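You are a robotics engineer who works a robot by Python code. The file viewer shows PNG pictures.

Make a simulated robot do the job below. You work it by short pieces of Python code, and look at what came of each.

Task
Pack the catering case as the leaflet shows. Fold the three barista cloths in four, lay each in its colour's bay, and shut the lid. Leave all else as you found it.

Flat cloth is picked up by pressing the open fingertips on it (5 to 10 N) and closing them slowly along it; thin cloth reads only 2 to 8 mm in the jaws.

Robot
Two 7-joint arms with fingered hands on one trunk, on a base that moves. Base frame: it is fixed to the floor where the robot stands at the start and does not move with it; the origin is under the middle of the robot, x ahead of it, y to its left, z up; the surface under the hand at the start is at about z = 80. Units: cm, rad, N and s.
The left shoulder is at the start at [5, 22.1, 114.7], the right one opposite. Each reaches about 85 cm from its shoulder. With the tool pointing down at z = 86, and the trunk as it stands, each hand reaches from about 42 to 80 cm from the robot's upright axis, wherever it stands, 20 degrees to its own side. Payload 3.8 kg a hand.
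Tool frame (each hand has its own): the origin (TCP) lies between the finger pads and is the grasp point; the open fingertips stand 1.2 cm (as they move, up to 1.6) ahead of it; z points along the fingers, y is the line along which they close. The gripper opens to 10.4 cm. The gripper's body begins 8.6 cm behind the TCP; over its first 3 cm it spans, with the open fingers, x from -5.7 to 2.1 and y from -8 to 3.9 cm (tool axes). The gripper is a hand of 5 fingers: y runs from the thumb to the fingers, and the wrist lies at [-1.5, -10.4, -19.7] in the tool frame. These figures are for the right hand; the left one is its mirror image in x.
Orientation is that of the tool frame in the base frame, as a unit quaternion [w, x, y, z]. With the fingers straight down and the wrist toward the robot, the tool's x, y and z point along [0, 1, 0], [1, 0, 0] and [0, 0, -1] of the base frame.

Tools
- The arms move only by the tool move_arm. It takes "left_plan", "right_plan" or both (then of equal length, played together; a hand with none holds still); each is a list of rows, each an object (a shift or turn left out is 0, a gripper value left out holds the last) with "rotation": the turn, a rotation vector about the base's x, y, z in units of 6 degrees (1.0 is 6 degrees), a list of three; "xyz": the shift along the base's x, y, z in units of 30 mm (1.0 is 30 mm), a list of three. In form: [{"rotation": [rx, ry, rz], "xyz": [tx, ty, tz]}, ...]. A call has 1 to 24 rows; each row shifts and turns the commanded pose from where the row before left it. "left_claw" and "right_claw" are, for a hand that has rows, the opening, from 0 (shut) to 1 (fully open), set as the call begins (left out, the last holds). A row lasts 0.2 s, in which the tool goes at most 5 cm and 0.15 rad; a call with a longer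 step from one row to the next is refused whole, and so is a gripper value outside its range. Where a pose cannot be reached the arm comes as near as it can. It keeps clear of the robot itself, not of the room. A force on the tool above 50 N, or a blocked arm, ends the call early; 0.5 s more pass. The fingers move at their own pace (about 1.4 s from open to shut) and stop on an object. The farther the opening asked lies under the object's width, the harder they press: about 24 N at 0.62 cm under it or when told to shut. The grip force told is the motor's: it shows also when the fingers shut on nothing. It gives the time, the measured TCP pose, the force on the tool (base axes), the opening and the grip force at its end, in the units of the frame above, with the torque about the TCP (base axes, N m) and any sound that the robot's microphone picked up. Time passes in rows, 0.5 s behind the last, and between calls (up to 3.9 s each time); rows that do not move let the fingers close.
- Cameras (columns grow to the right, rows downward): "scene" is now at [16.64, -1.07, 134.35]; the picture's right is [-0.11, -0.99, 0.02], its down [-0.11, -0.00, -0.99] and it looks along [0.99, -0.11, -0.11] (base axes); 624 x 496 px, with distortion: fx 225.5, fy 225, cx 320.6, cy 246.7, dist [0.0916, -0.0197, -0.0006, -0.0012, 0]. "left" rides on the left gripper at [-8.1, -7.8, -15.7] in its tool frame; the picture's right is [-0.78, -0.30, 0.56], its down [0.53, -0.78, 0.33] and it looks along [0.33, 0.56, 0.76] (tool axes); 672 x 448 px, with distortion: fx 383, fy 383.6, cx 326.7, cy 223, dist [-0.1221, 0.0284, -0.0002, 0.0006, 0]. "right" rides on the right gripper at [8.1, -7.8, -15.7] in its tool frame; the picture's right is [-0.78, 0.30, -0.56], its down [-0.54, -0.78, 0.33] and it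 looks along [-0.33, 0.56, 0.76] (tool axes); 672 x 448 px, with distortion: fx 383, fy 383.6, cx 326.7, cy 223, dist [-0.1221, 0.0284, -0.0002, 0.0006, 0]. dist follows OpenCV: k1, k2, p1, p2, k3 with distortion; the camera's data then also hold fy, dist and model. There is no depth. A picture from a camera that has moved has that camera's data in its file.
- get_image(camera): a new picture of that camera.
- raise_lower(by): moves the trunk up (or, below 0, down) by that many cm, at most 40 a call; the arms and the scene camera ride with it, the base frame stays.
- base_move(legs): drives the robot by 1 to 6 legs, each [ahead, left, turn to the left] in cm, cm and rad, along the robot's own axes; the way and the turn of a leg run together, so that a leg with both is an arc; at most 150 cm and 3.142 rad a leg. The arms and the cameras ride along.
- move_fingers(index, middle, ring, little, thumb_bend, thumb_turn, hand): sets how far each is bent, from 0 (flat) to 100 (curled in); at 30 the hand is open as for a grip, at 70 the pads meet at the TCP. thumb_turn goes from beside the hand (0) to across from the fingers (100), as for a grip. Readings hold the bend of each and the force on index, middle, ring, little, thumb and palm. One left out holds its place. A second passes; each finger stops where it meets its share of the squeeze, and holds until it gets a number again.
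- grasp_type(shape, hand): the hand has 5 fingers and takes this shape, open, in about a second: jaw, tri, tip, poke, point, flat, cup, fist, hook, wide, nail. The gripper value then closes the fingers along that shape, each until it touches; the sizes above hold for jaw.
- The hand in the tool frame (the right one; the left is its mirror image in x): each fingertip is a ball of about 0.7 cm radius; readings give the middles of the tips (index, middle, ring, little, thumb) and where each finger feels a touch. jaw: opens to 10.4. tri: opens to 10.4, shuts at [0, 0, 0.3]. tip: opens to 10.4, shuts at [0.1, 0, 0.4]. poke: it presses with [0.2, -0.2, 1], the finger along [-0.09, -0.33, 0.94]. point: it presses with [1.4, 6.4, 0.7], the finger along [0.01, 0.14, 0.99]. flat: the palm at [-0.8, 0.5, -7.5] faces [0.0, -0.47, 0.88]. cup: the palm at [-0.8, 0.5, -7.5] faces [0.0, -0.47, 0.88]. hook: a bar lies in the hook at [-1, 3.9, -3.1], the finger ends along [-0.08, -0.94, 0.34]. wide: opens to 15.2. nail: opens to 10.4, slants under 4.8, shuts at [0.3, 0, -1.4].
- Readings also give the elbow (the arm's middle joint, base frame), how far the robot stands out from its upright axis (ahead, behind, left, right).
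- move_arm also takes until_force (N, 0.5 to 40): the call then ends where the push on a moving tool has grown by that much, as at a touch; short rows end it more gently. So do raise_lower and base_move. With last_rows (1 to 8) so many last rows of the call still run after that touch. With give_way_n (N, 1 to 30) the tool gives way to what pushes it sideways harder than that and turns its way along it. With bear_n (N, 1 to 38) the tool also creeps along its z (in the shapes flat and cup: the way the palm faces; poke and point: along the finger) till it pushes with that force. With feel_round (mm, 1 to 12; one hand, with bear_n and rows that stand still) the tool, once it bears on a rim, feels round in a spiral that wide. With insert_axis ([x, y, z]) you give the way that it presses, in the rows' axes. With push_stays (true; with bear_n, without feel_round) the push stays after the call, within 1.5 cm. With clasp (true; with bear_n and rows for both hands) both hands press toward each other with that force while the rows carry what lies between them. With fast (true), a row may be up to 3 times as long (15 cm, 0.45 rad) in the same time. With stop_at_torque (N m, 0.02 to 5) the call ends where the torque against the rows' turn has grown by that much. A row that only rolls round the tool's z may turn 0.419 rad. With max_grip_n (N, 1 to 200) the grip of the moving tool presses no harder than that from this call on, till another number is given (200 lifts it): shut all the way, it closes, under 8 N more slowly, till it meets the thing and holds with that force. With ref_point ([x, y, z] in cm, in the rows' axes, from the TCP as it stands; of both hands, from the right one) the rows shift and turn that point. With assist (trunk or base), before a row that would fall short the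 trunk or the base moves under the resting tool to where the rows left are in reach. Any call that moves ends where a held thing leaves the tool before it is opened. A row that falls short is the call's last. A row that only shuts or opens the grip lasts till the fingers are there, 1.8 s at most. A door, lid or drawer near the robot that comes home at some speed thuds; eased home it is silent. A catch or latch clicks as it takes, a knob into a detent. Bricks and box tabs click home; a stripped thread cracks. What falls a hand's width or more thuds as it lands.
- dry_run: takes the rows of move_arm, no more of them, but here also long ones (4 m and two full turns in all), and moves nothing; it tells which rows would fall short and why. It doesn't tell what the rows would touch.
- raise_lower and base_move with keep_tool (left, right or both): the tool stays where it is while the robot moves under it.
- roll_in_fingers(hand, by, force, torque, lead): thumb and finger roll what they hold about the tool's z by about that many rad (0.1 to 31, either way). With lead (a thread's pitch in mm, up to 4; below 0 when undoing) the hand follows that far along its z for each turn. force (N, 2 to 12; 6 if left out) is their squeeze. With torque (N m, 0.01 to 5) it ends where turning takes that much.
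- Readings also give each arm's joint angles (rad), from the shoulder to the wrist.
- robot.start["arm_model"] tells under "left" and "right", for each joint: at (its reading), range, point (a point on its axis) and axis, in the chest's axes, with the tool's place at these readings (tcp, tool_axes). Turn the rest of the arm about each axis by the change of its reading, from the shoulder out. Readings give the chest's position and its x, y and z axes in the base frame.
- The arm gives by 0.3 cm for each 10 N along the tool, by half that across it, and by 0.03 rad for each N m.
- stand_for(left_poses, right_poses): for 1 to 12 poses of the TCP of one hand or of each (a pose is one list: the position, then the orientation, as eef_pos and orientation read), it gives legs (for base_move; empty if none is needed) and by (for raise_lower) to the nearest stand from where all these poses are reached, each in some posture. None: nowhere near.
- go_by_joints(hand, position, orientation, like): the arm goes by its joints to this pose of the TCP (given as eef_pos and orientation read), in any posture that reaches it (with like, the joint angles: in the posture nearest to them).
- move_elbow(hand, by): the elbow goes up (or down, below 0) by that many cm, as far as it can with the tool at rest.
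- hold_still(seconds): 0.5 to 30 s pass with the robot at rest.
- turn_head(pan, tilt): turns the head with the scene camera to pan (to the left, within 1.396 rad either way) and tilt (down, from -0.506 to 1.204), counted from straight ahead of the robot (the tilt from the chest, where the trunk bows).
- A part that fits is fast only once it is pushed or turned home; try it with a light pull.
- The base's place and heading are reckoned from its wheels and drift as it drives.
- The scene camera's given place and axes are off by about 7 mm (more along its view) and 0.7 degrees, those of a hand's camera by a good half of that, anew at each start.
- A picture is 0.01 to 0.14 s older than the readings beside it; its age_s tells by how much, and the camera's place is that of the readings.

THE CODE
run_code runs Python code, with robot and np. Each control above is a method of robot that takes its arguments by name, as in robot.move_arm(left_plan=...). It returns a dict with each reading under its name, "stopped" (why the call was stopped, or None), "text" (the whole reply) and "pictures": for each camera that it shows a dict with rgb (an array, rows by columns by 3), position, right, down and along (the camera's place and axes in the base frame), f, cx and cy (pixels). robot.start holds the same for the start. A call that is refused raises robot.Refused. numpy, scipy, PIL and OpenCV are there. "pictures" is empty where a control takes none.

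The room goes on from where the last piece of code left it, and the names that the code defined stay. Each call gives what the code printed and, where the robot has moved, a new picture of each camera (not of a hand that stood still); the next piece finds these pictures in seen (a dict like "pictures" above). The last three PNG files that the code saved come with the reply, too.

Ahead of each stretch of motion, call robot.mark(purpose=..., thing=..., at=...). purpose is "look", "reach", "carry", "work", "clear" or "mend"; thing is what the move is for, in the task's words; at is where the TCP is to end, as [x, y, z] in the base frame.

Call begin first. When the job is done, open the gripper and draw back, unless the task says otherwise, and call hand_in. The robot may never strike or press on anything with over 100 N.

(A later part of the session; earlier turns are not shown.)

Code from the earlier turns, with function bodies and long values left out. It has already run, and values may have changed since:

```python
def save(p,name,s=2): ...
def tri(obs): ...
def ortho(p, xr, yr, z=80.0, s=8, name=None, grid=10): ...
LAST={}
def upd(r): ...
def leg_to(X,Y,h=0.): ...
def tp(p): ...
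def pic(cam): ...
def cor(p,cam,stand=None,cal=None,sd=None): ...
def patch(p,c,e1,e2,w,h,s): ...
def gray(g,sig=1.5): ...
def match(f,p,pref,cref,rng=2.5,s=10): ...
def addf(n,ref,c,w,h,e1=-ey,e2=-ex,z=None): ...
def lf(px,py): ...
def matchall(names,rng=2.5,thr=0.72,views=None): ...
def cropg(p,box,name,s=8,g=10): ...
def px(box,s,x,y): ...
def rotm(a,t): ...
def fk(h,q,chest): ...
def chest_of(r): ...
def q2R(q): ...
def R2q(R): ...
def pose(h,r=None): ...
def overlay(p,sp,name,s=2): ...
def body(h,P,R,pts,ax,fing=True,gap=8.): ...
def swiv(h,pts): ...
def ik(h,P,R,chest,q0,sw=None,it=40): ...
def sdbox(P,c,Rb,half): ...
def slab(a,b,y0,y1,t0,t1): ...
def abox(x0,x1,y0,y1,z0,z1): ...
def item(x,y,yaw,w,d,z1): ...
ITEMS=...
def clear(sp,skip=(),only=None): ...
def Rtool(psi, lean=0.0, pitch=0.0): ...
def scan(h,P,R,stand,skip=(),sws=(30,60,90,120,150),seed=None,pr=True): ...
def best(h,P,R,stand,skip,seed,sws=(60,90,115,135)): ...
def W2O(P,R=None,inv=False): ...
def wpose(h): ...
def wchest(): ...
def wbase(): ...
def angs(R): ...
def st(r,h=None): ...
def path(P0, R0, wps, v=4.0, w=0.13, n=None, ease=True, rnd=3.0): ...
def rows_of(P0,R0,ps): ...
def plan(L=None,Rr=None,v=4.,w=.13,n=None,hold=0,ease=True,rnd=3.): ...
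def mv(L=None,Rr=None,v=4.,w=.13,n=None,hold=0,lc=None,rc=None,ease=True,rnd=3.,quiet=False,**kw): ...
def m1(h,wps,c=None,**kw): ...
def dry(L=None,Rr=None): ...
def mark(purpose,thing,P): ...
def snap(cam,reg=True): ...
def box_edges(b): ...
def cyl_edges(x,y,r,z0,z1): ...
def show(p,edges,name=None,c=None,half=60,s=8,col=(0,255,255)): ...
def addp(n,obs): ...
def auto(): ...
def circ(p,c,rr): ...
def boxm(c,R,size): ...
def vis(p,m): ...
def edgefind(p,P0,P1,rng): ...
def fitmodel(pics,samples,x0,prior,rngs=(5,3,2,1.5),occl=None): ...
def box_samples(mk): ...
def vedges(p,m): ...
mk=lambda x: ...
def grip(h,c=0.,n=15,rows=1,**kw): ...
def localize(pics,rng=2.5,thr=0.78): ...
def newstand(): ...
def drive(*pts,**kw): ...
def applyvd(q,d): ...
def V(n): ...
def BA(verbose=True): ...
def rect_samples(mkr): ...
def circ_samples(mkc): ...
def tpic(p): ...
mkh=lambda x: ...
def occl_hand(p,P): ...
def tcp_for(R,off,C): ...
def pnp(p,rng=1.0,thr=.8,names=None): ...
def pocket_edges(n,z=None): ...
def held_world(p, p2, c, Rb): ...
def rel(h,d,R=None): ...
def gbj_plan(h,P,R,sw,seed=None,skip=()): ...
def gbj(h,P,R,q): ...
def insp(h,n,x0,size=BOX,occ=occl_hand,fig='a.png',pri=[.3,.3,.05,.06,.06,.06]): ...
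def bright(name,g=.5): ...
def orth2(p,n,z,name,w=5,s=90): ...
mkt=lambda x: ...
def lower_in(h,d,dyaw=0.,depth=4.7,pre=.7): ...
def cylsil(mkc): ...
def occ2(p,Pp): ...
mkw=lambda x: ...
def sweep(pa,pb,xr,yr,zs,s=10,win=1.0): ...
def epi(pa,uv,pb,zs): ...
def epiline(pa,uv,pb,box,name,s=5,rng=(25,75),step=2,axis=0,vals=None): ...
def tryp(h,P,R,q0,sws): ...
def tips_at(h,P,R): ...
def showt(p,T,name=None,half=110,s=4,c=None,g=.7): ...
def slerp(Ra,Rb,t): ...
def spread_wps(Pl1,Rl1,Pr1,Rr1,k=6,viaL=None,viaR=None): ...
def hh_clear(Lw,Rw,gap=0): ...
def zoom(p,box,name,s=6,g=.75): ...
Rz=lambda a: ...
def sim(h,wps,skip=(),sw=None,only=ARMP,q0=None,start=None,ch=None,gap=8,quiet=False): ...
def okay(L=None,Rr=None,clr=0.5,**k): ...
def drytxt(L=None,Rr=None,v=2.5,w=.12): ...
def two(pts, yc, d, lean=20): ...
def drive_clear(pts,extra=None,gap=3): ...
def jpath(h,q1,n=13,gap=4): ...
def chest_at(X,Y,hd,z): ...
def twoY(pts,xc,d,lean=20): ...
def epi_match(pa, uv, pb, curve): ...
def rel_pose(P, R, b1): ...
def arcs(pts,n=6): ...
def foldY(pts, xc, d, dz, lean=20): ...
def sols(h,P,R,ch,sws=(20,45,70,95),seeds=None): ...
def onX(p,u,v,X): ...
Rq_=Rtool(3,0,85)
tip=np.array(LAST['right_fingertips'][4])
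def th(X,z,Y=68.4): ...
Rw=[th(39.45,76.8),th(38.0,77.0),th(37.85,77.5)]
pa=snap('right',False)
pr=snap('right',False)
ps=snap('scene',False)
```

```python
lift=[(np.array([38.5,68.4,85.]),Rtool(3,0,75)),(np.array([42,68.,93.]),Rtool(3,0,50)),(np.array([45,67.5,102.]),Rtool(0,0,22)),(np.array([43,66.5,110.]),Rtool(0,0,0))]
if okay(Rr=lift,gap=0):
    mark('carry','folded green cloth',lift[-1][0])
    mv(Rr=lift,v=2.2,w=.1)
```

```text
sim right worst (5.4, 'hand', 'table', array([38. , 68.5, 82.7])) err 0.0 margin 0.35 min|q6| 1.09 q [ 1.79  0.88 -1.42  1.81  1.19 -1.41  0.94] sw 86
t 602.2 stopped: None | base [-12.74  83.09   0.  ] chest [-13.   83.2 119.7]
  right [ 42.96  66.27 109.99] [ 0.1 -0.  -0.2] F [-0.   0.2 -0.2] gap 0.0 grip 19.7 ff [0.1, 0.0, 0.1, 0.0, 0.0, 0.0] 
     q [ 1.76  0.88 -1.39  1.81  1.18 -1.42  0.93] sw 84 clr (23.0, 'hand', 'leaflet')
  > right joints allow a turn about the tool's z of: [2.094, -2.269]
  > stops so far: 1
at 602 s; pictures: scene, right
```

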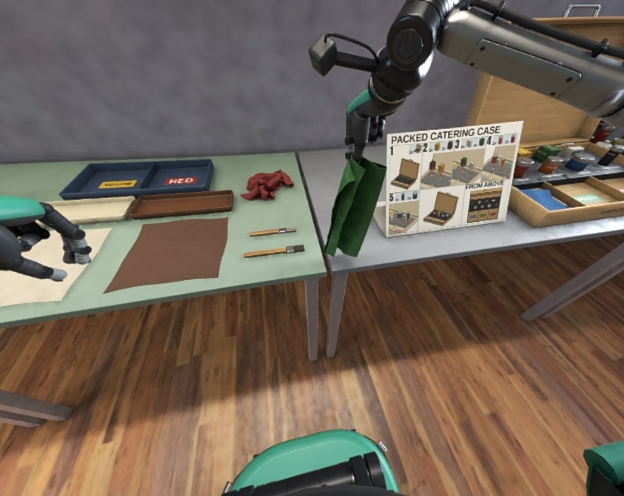

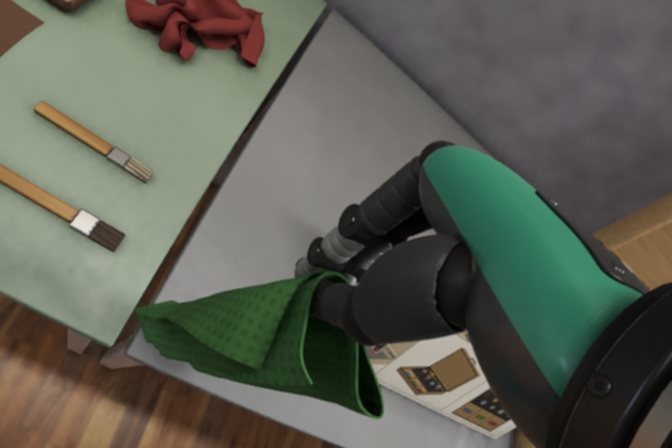

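```python
ps=snap('scene',False);pl_=snap('left',False);pr=snap('right',False)
zoom(ps,(280,110,420,300),'z1.png',s=6);save(pr,'z2.png')
```

```text
at 604 s; pictures: z1.png, z2.png
```

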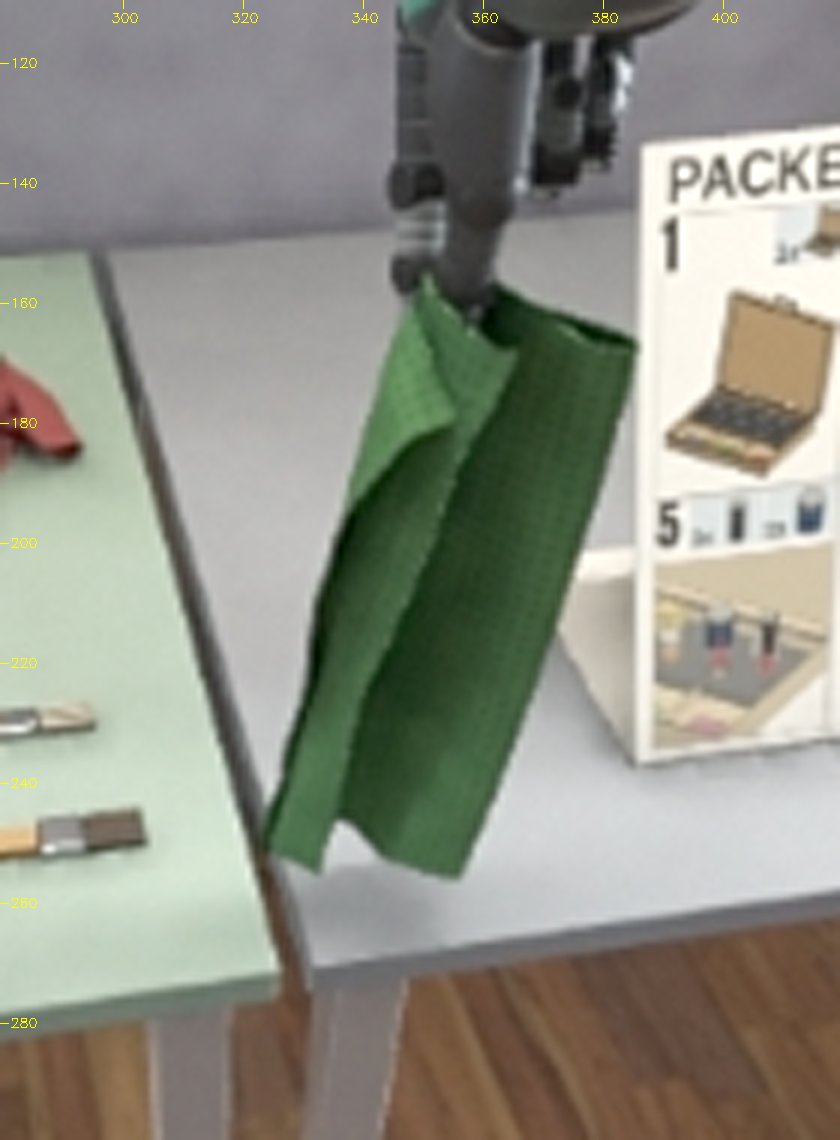

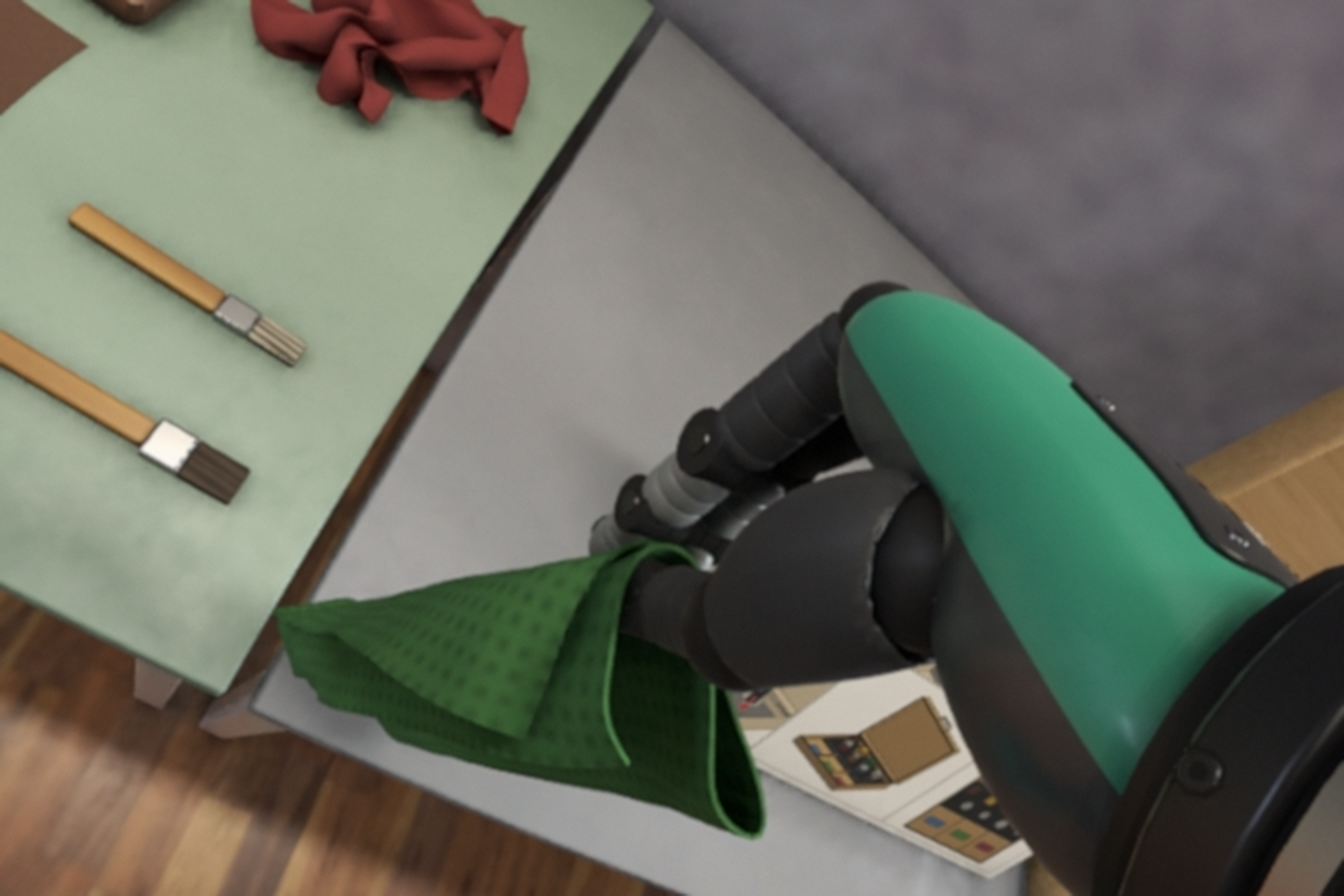

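```python
b=wbase()
w=[(np.array([b[0]+41.5,b[1]-15.2,109.5]),Rtool(0,0,0))]
pts=[(-2,-12,0)]
if okay(Rr=w,gap=0):
    mark('carry','folded green cloth to the GREEN bay',[39.5,-27.2,109.5])
    mv(Rr=w,v=2.5)
    P=wpose('right')[0]
    if drive_clear(arcs(pts),[(P-[2,0,z],5,'cloth') for z in(5,12,20)],gap=0)>0.3:
        upd(robot.turn_head(pan=-0.25,tilt=0.72))
        drive(*pts)
        ps=snap('scene');pl_=snap('left');pr=snap('right')
        localize([ps,pl_,pr],3.)
        ps=V(ps['name']);pl_=V(pl_['name']);pr=V(pr['name'])
        print(wbase(),wpose('left')[0],wpose('right')[0])
        ortho(ps,(35,80),(-60,8),81,14,'o3.png',5)
```

```text
sim right worst (24.4, 'hand', 'leaflet', array([ 41.2,  66.5, 109.9])) err 0.0 margin 0.16 min|q6| 1.44 q [ 1.78  1.11 -1.34  2.35  1.24 -1.57  1.23] sw 87
t 606.4 stopped: None | base [-12.74  83.09   0.  ] chest [-13.   83.3 119.4]
  right [ 28.96  68.24 109.56] [ 0. -0.  0.] F [0.2 0.3 0.2] gap 0.0 grip 20.2 ff [0.1, 0.0, 0.1, 0.0, 0.0, 0.0] 
     q [ 1.83  1.09 -1.37  2.35  1.25 -1.56  1.23] sw 89 clr (33.5, 'hand', 'table')
  > right joints allow a turn about the tool's z of: [2.269, -3.84]
  > stops so far: 1
drive clearance (3.4, 'cloth', 'cF', array([ -2. , -11.6,   0. ]))
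t 614.2 stopped: None | base [ -2.37 -10.96  -0.  ] chest [ -2.7 -11.1 119.3]
  left [ 38.99  18.68 104.05] [-13.9  -0.2   0.2] F [-0.2  0.7  0.4] gap 1.37 grip 0.0 ff [0.0, 0.0, 0.0, 0.0, 0.0, 0.0] 
     q [ 1.04  1.67 -0.79  2.31  1.43 -1.06  0.48] sw 90 clr (19.1, 'hand', 'leaflet')
  right [ 39.39 -26.06 109.54] [ 0.4  0.1 -0.1] F [-0.5 -0.5 -0.6] gap 0.0 grip 19.8 ff [0.0, 0.0, 0.0, 0.0, 0.0, 0.0] 
     q [ 1.83  1.1  -1.37  2.34  1.26 -1.56  1.23] sw 88 clr (26.7, 'hand', 'cF')
  > stops so far: 1
loc [0.863, -0.82, -0.008] [('S254', 17), ('L255', 6), ('R256', 7)] med 0.15 max 0.8
(np.float64(-2.565405822466321), np.float64(-12.716059059958845), np.float64(-0.002097156669355456)) [ 38.8   16.92 104.05] [ 39.2  -27.82 109.54]
at 616 s; pictures: scene, right, left, o3.png
```

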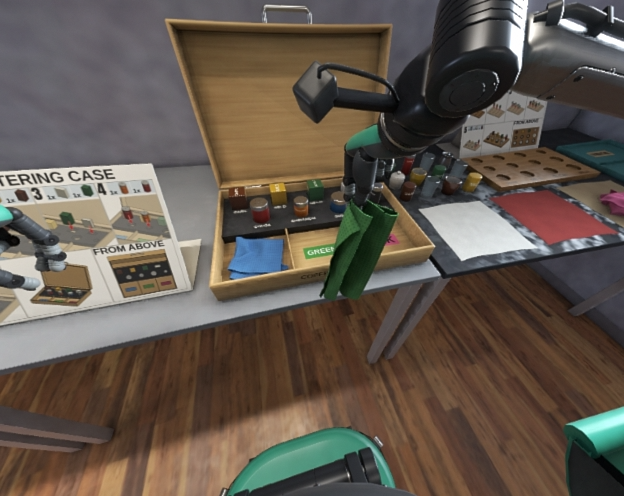

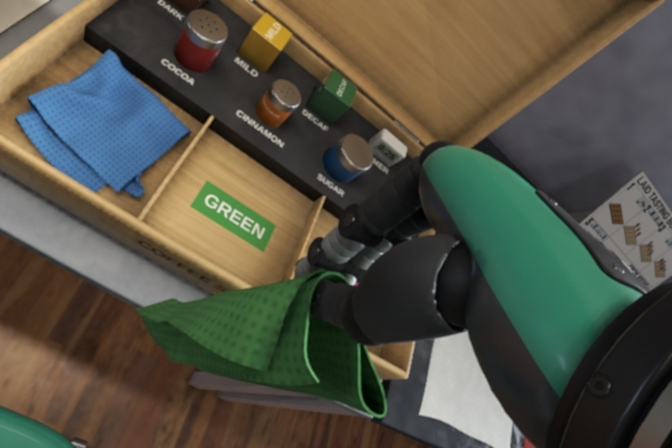

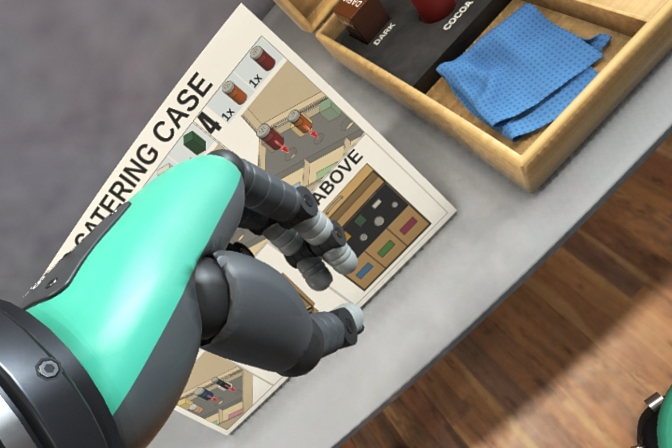

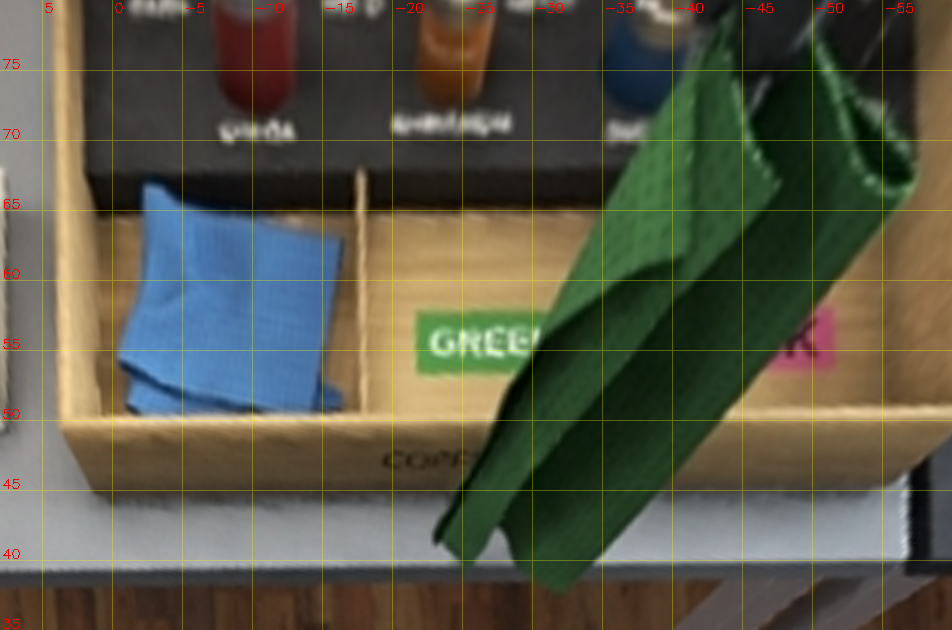

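```python
ps=snap('scene',False);pr=snap('right',False)
zoom(ps,(305,190,410,310),'z1.png',s=8,g=.6);zoom(pr,(120,250,410,430),'z2.png',s=4,g=.6)
print({k:np.round(v[0],1).tolist()+np.round(v[2],1).tolist() for k,v in ITEMS.items()})
```

```text
{'mild': [79.6, -17.0, 84.4, 2.4, 2.4, 4.4], 'dark': [79.5, -4.1, 84.4, 2.4, 2.4, 4.4], 'decaf': [79.8, -30.0, 84.4, 2.4, 2.4, 4.4], 'timer': [79.9, -43.0, 83.6, 1.2, 2.8, 3.7], 'cocoa': [71.0, -10.7, 84.6, 2.5, 2.5, 4.7], 'cinn': [71.2, -23.6, 84.4, 2.2, 2.2, 4.5], 'stir': [71.5, -49.6, 85.4, 1.6, 1.6, 5.5], 'sugar': [71.4, -36.6, 84.3, 2.8, 2.8, 4.4]}
at 617 s; pictures: z1.png, z2.png
```

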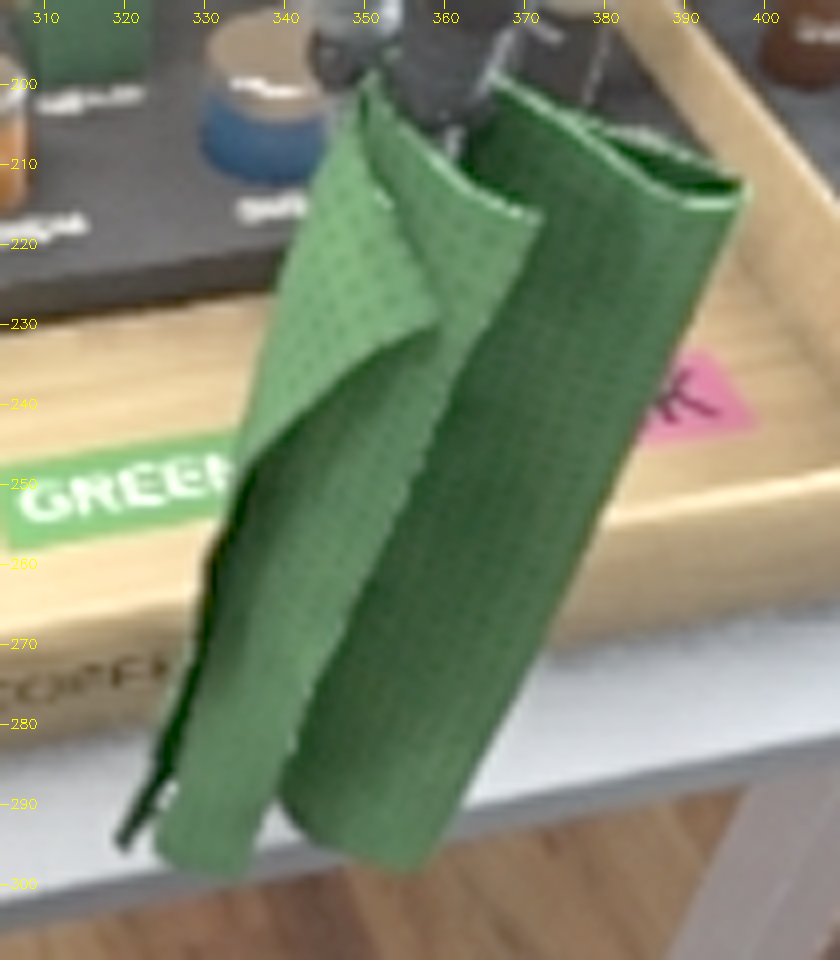

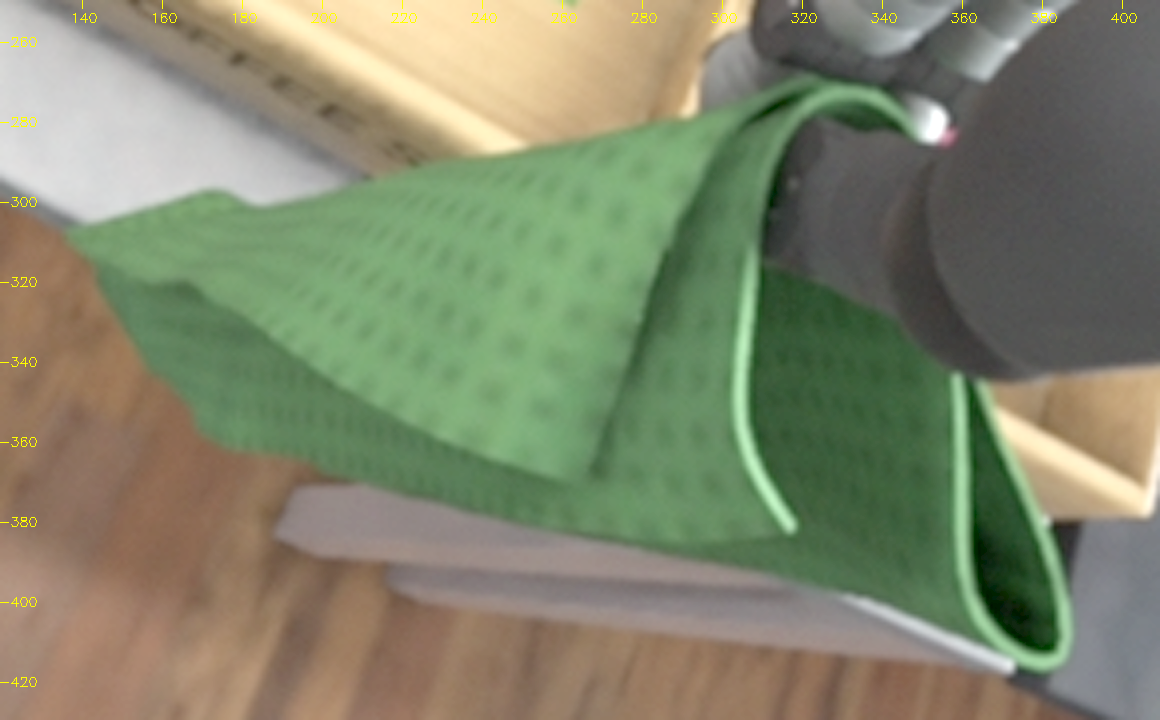

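```python
P=wpose('right')[0]
for n,a,b in[('top inner',(372.5,216),(318,382)),('top outer',(359,230),(268,371)),('top spine',(397,214.5),(383,415)),('bot outer',(319.5,295.5),(135,309)),('bot inner',(335,299),(172,359)),('bot spine',(356,298),(225,365))]:
    X,e=tri([(ps,*a),(pr,*b)]);print(n,np.round(X,1),np.round(X-P,1),e)
```

```text
top inner [ 34.5 -29.1 110.5] [-4.7 -1.3  0.9] [array([-0.2,  0.1]), array([0.6, 0.3])]
top outer [ 34.4 -27.6 108.1] [-4.8  0.2 -1.4] [array([ 1. , -0.3]), array([-2.9, -1.4])]
top spine [ 34.4 -33.1 110.2] [-4.8 -5.3  0.6] [array([ 0.6, -0.4]), array([-1.9, -0.5])]
bot outer [ 38.9 -22.6  83.8] [ -0.3   5.2 -25.8] [array([-0.4, -0. ]), array([0.7, 0.7])]
bot inner [ 36.1 -26.7  85.8] [ -3.1   1.1 -23.7] [array([ 4.5, -1. ]), array([-9.7, -5.5])]
bot spine [ 38.7 -33.6  79.7] [ -0.5  -5.8 -29.9] [array([ 4.2, -1.4]), array([-9. , -4.1])]
at 617 s; pictures: none, as the robot has not moved
```

```python
w=[(np.array([46.,-27.4,108.]),Rtool(0,0,-38))]
if okay(Rr=w,gap=0):
    mark('work','fold the green cloth in four in its bay',w[0][0])
    mv(Rr=w,v=1.5,w=.08)
```

```text
sim right worst (22.7, 'hand', 'cF', array([ 46. , -27.4, 108. ])) err 0.0 margin 0.2 min|q6| 1.57 q [ 1.79  0.67 -1.43  1.46  1.66 -1.81  0.83] sw 85
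t 619.8 stopped: None | base [ -2.56 -12.71  -0.  ] chest [ -2.8 -13.1 119.3]
  right [ 45.86 -27.5  108.01] [ -0.4   0.3 -37.9] F [-0.6  0.6 -0.2] gap 0.0 grip 20.3 ff [0.0, 0.0, 0.0, 0.1, 0.0, 0.0] 
     q [ 1.8   0.67 -1.44  1.48  1.66 -1.81  0.84] sw 85 clr (22.8, 'hand', 'cF')
  > right joints allow a turn about the tool's z of: [1.396, -1.745]
  > stops so far: 1
at 620 s; pictures: scene, right
```

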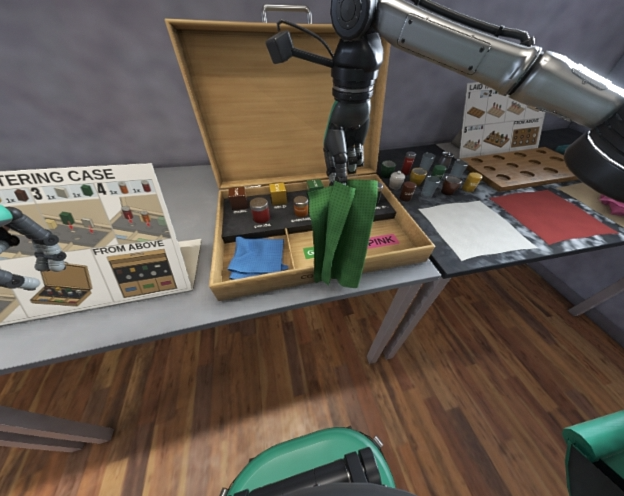

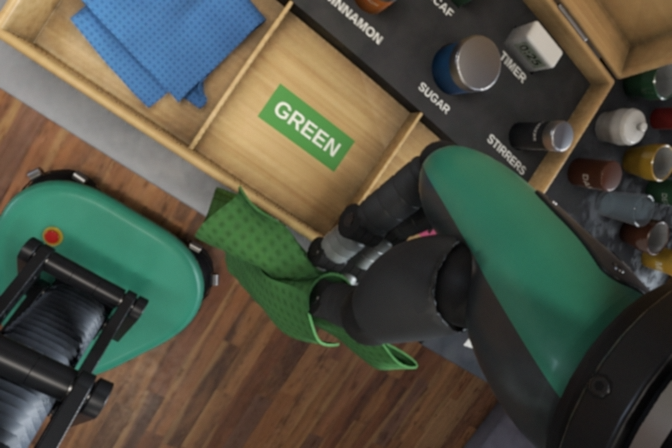

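```python
ps=snap('scene',False);pr=snap('right',False)
zoom(ps,(295,170,410,310),'z1.png',s=7,g=.6);save(pr,'z2.png')
```

```text
at 621 s; pictures: z1.png, z2.png
```

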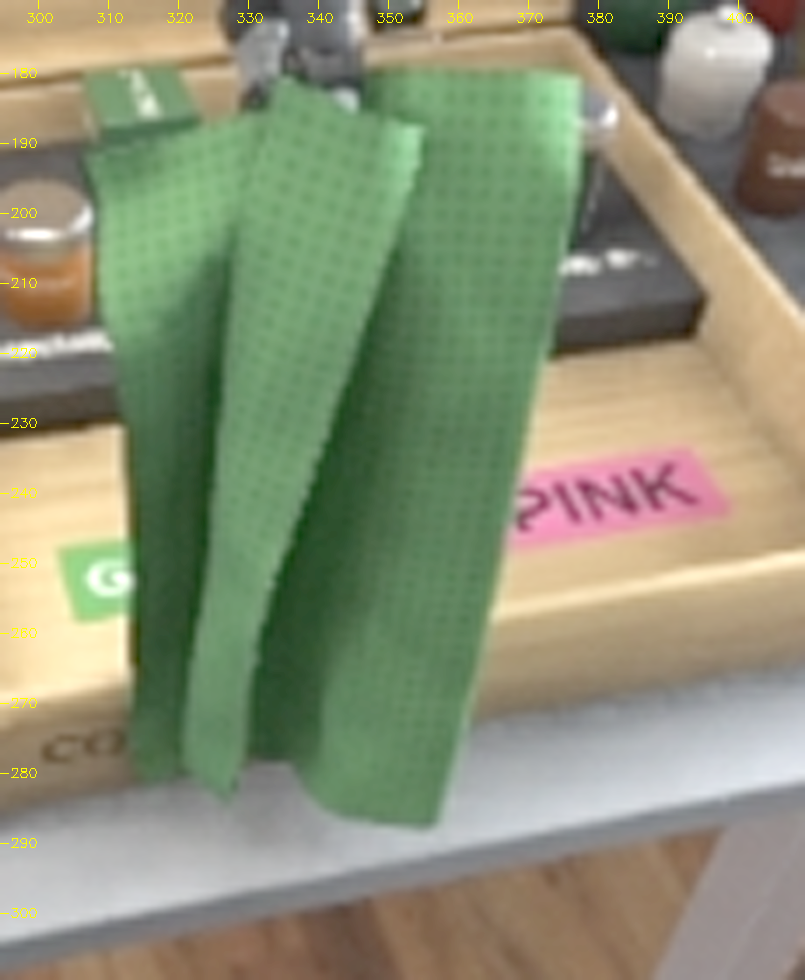

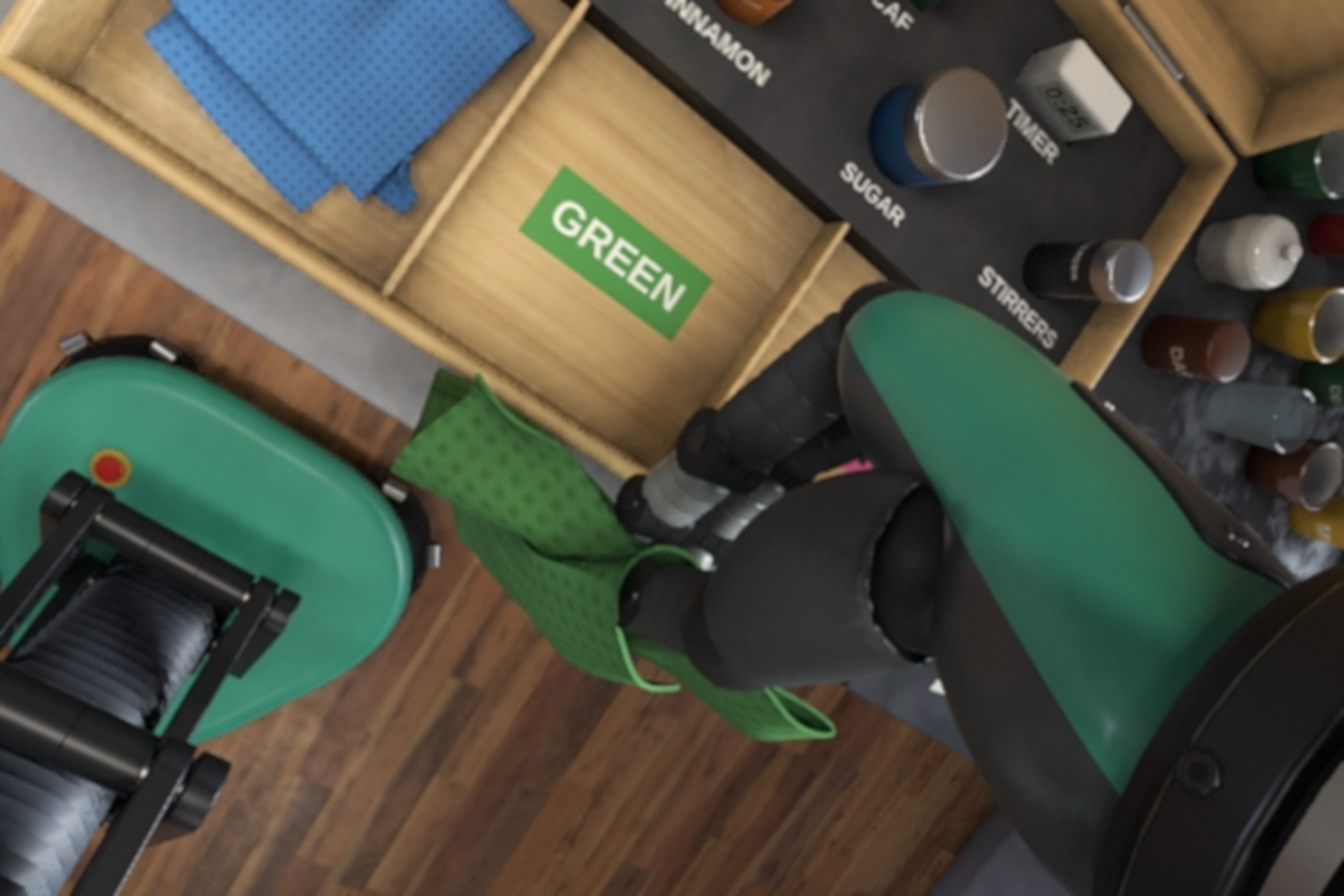

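```python
P=wpose('right')[0]
for n,a,b in[('top inner',(355,187.5),(340,344)),('top outer',(306.5,191.5),(196,235)),('top spine',(377.5,180),(416,366)),('bot outer',(314,281),(221,185)),('bot inner',(327,284),(229,262))]:
    X,e=tri([(ps,*a),(pr,*b)]);print(n,np.round(X,1),np.round(X-P,1),e)
sil=[(340,344),(322,343),(295,338),(275,322),(250,292),(229,262)]
for uv in[(351,203),(346,218),(339,237),(333,255)]:
    print(uv,epi_match(ps,uv,pr,sil))
zoom(pr,(180,170,430,390),'z2.png',s=5,g=.6)
print(ps['position'],pr['position'])
```

```text
top inner [ 43.9 -29.9 109.3] [-1.9 -2.4  1.3] [array([ 0., -0.]), array([-0., -0.])]
top outer [ 44.9 -21.3 109. ] [-1.   6.2  0.9] [array([ 0.1, -0. ]), array([-0.3, -0.2])]
top spine [ 44.9 -34.3 109.6] [-1.  -6.8  1.6] [array([-0.4,  0.3]), array([1.3, 1. ])]
bot outer [ 44.3 -22.6  82.2] [ -1.6   4.9 -25.8] [array([ 0.5, -0.1]), array([-0.8, -0.7])]
bot inner [ 39.  -25.8  88.1] [ -6.9   1.7 -19.9] [array([ 5.8, -1.6]), array([-11.6,  -7.9])]
(351, 203) (array([ 42.4, -28.9, 107.2]), np.float64(0.0), array([298., 339.]))
(346, 218) (array([ 41.7, -28. , 104.4]), np.float64(0.0), array([272., 318.]))
(339, 237) (array([ 41.3, -26.9, 100.2]), np.float64(0.3), array([247., 288.]))
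(333, 255) (array([ 40.9, -25.9,  95.5]), np.float64(0.0), array([230., 263.]))
[ 11.1  -15.61 131.13] [ 49.01 -20.05 125.17]
at 621 s; pictures: z2.png
```

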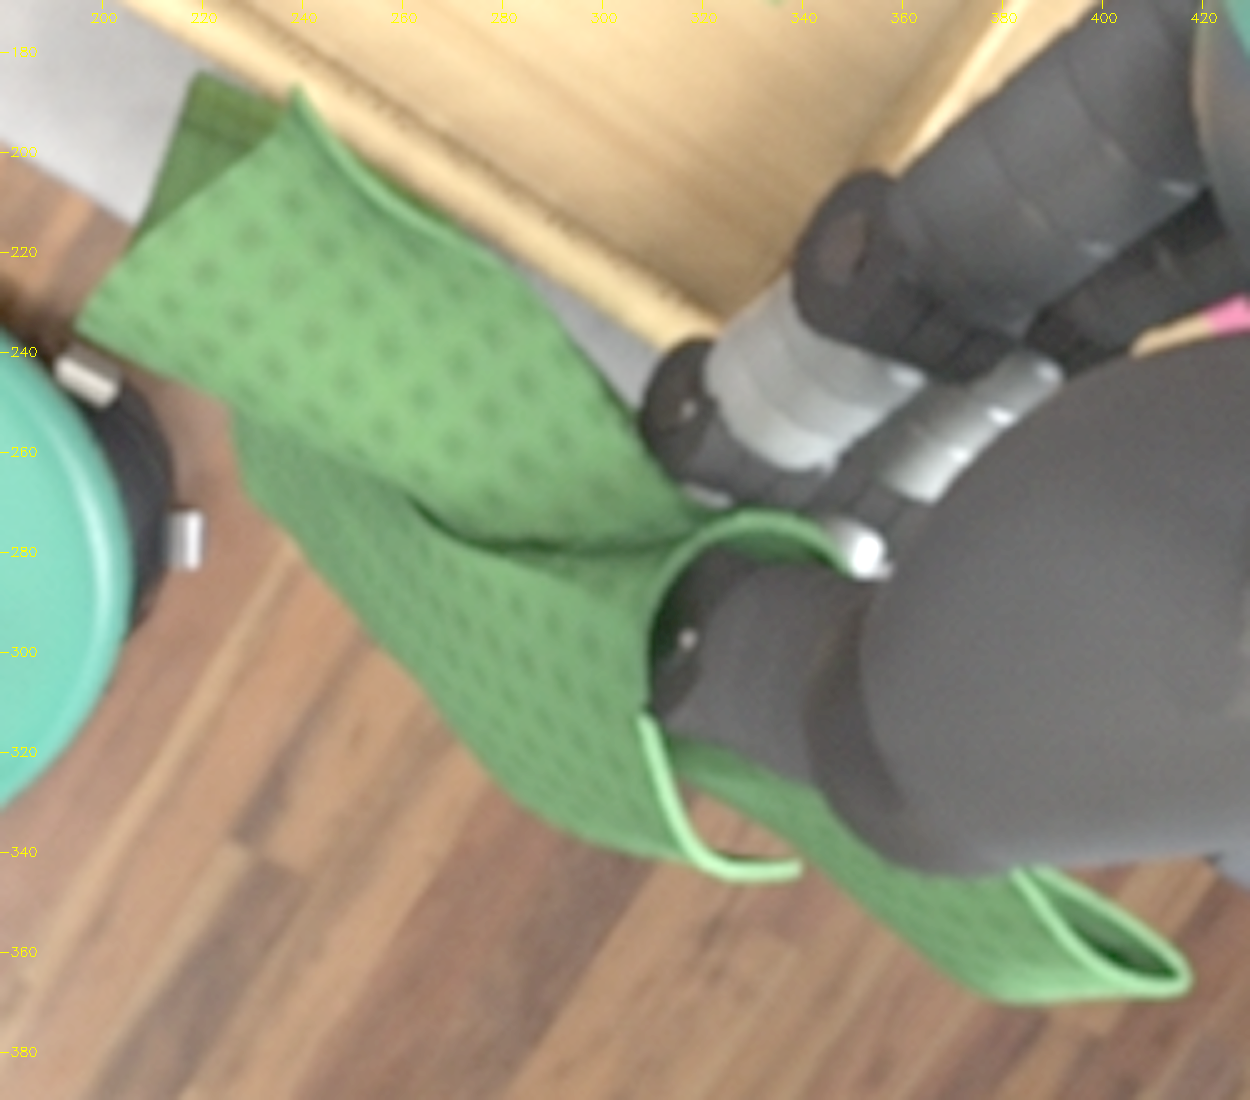

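```python
Rk=Rtool(-22,0,70)
Lw=[(np.array([35.,-10,107.]),slerp(wpose('left')[1],Rk,.7)),(np.array([37.5,-29.8,109.]),Rk),(np.array([43.2,-31.8,105.8]),Rk),(np.array([43.0,-22,105.3]),Rk),(np.array([40,-16,106.]),Rk)]
print(okay(L=Lw,gap=0))
P,R=wpose('right');hh_clear(Lw,[(P,R)])
```

```text
sim left worst (19.4, 'hand', 'cF', array([ 43.1, -25.1, 105.5])) err 6.8 margin 0.0 min|q6| 0.67 q [ 2.23 -0.03 -2.57  2.36 -0.18 -1.97  2.64] sw 148
left hand would fall short: row 2, 3, 4, 5, 6, 7, 8, 9, 10 (row 2: joint 4 at its end (1 is at the shoulder); short by 3.3 cm and 0.105 rad; another posture of the arm reaches the last pose; with assist the robot looks for a place from which the rows are in reach)
left fingertips at the last pose, as now bent (base frame): [[42.5, -4.8, 107.2], [42.7, -3.1, 107.2], [36.7, -0.8, 107.3], [36.1, 0.5, 107.4], [41.5, -3.8, 104.5]]
False
hand-hand (np.float64(0.2), 'fing', 'fing', 27) dist 3.7 43.1
at 621 s; pictures: scene
```

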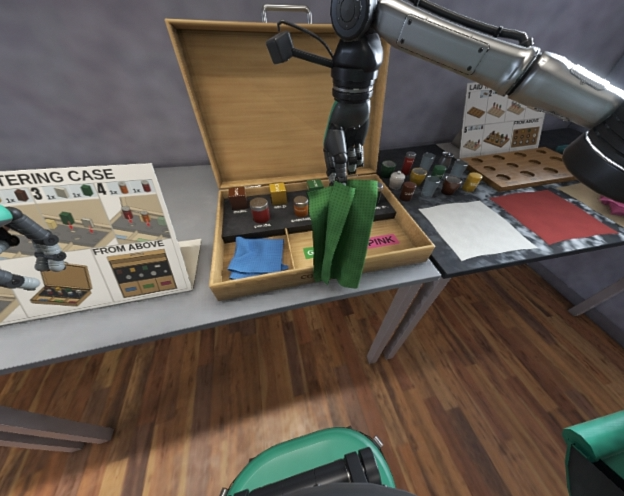

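```python
for ps_,pt in[(-22,70),(-25,60),(-15,60)]:
    Rk=Rtool(ps_,0,pt)
    Lw=[(np.array([37.,-14,105.]),Rtool(-22,0,8)),(np.array([36.5,-27,108.]),Rtool(-25,0,40)),(np.array([39.5,-30.8,109.]),Rk),(np.array([43.2,-31.8,105.8]),Rk),(np.array([43.0,-22,105.3]),Rk),(np.array([41,-17,105.]),Rtool(-25,0,40))]
    print(okay(L=Lw,gap=0))
    hh_clear(Lw,[(P,R)])
```

```text
sim left worst (19.3, 'hand', 'leaflet', array([ 38.7,  14.8, 104.1])) err 0.02 margin 0.06 min|q6| 1.09 q [ 1.5   0.7  -1.64  2.42  0.01 -1.28  1.52] sw 85
True
hand-hand (np.float64(0.2), 'fing', 'fing', 31) dist 3.8 43.1
sim left worst (19.3, 'hand', 'leaflet', array([ 38.7,  14.8, 104.1])) err 0.02 margin 0.06 min|q6| 1.09 q [ 1.43  0.7  -1.58  2.42  0.   -1.28  1.47] sw 82
True
hand-hand (np.float64(0.0), 'fing', 'fing', 29) dist 3.7 43.1
sim left worst (19.3, 'hand', 'leaflet', array([ 38.7,  14.8, 104.1])) err 0.0 margin 0.06 min|q6| 1.09 q [ 1.44  0.7  -1.59  2.42  0.01 -1.28  1.48] sw 83
True
hand-hand (np.float64(0.4), 'fing', 'thumb', 30) dist 3.7 43.1
at 621 s; pictures: scene
```

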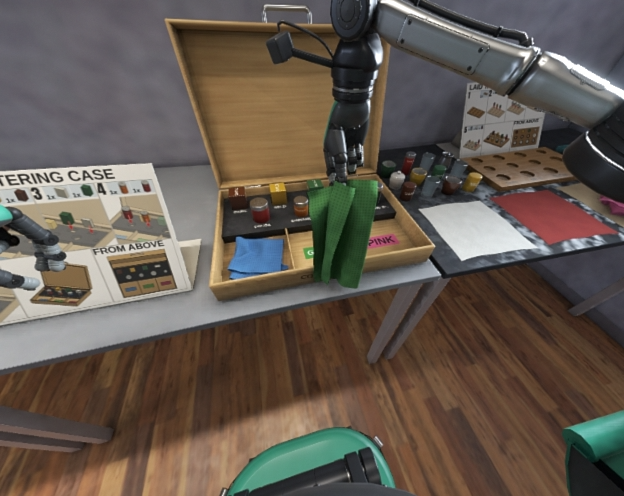

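```python
Rk=Rtool(-18,0,70)
Lw=[(np.array([37.,-14,105.]),Rtool(-22,0,8)),(np.array([36.,-27,107.]),Rtool(-25,0,40)),(np.array([39.0,-31.0,107.6]),Rk),(np.array([43.0,-31.6,104.8]),Rk)]
if okay(L=Lw,gap=0):
    mark('mend','curled edge of the green cloth',Lw[-1][0])
    r=upd(robot.grasp_type(shape='poke',hand='left'));print(r['left_fingertips'])
    mv(L=Lw[:3],v=3.5,quiet=True)
    mv(L=Lw[3:],v=1.2,until_force=5)
ps=snap('scene',False);pr=snap('right',False);pl_=snap('left',False)
zoom(pr,(130,170,430,448),'z2.png',s=4,g=.6)
```

```text
sim left worst (19.0, 'hand', 'cF', array([ 43. , -31.6, 104.8])) err 0.0 margin 0.06 min|q6| 1.09 q [ 1.28  0.08 -1.79  1.83 -0.75 -1.54  1.71] sw 78
[[-0.15, 0.6, 0.48], [0.92, -0.41, -4.52], [2.53, -0.69, -4.97], [3.78, -0.81, -5.58], [-1.22, 0.08, -3.83]]
t 629.9 stopped: None | base [ -2.56 -12.71  -0.  ] chest [ -2.7 -13.  119.2]
  left [ 43.18 -31.67 104.68] [-18.1   0.   70.3] F [ 0.2 -0.3 -0.7] gap 0.03 grip 0.0 ff [0.0, 0.0, 0.0, 0.0, 0.0, 0.0] 
     q [ 1.28  0.08 -1.79  1.83 -0.75 -1.53  1.72] sw 78 clr (18.8, 'hand', 'cF')
  > left joints allow a turn about the tool's z of: [2.269, -1.222]
  > stops so far: 1
at 631 s; pictures: scene, left, z2.png
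```

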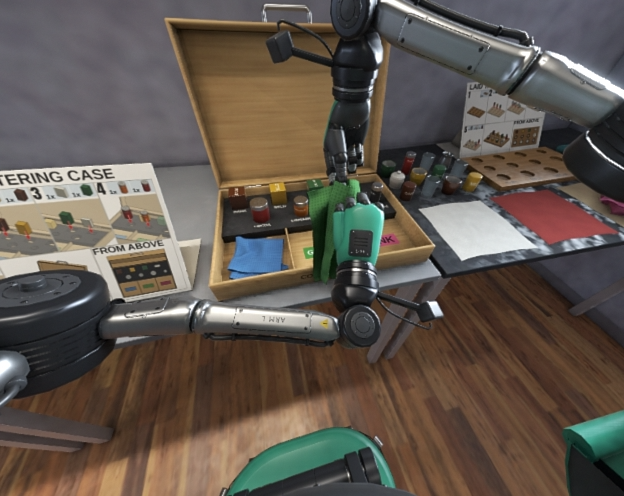

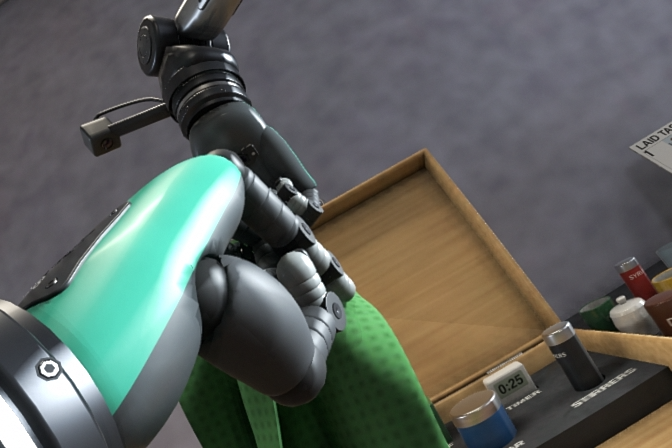

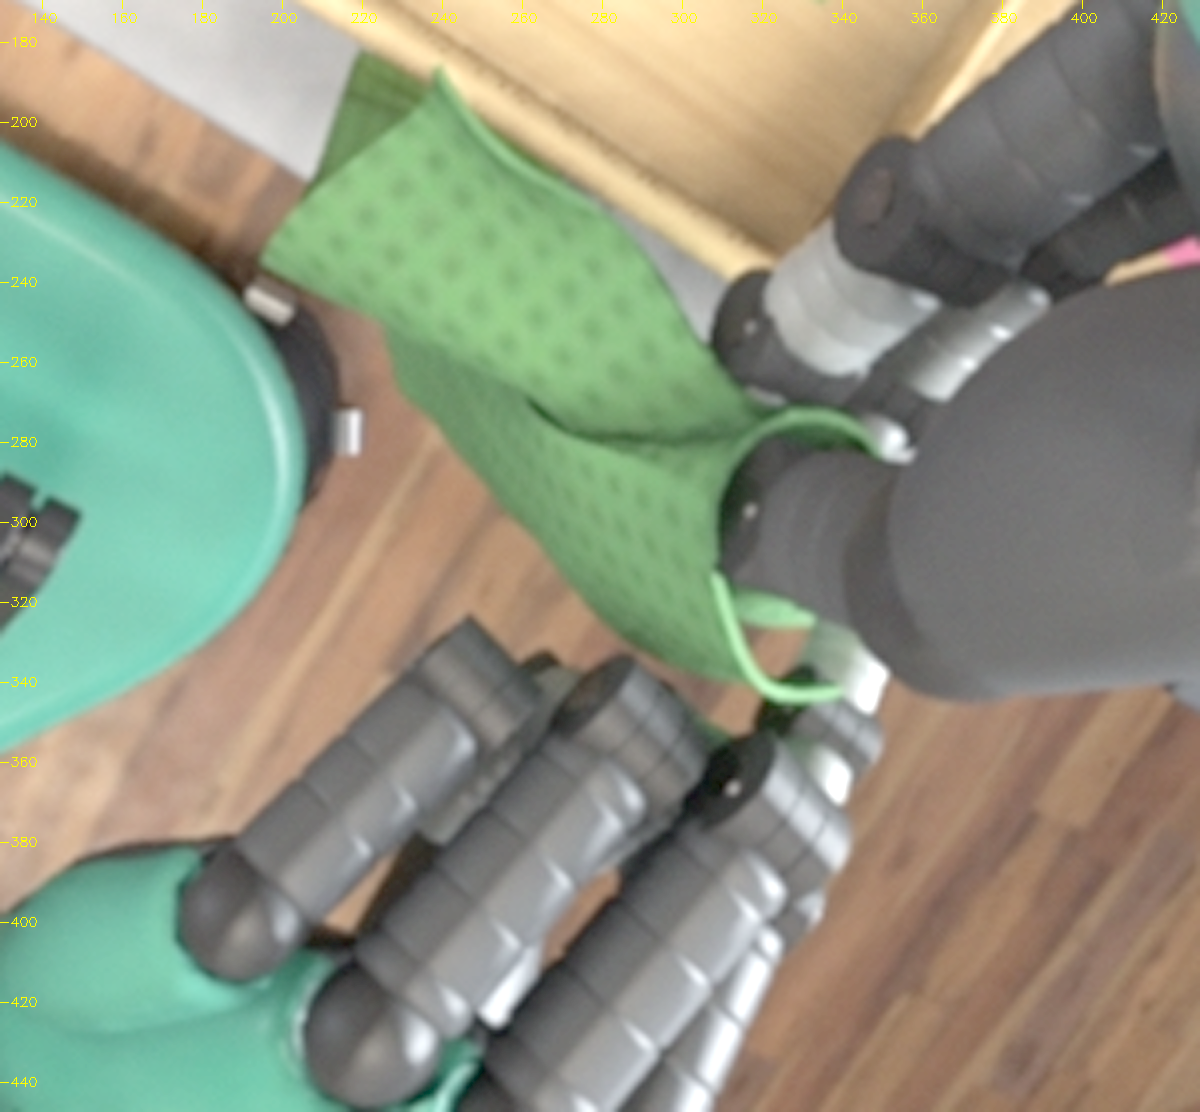

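```python
Lw=[(np.array([42.7,-27,104.8]),Rk),(np.array([43.2,-22.0,104.8]),Rk),(np.array([43.8,-19.0,104.8]),Rk)]
if okay(L=Lw,gap=0):
    mv(L=Lw,v=1.0)
ps=snap('scene',False);pr=snap('right',False)
zoom(pr,(100,130,430,448),'z2.png',s=3,g=.6);zoom(ps,(265,170,410,310),'z1.png',s=6,g=.6)
```

```text
sim left worst (18.7, 'hand', 'cF', array([ 43.8, -19. , 104.8])) err 0.0 margin 0.35 min|q6| 1.49 q [ 1.34  0.51 -1.87  2.17 -0.82 -1.49  1.8 ] sw 84
t 634.3 stopped: None | base [ -2.56 -12.71  -0.  ] chest [ -2.7 -13.  119.3]
  left [ 43.73 -19.07 104.84] [-17.9   0.1  70.1] F [ 0.3 -0.1  0. ] gap 0.03 grip 0.2 ff [0.0, 0.0, 0.1, 0.0, 0.1, 0.1] 
     q [ 1.34  0.51 -1.86  2.17 -0.82 -1.49  1.8 ] sw 84 clr (18.8, 'hand', 'cF')
  > left joints allow a turn about the tool's z of: [2.793, -2.094]
  > stops so far: 1
at 636 s; pictures: scene, left, z2.png, z1.png
```

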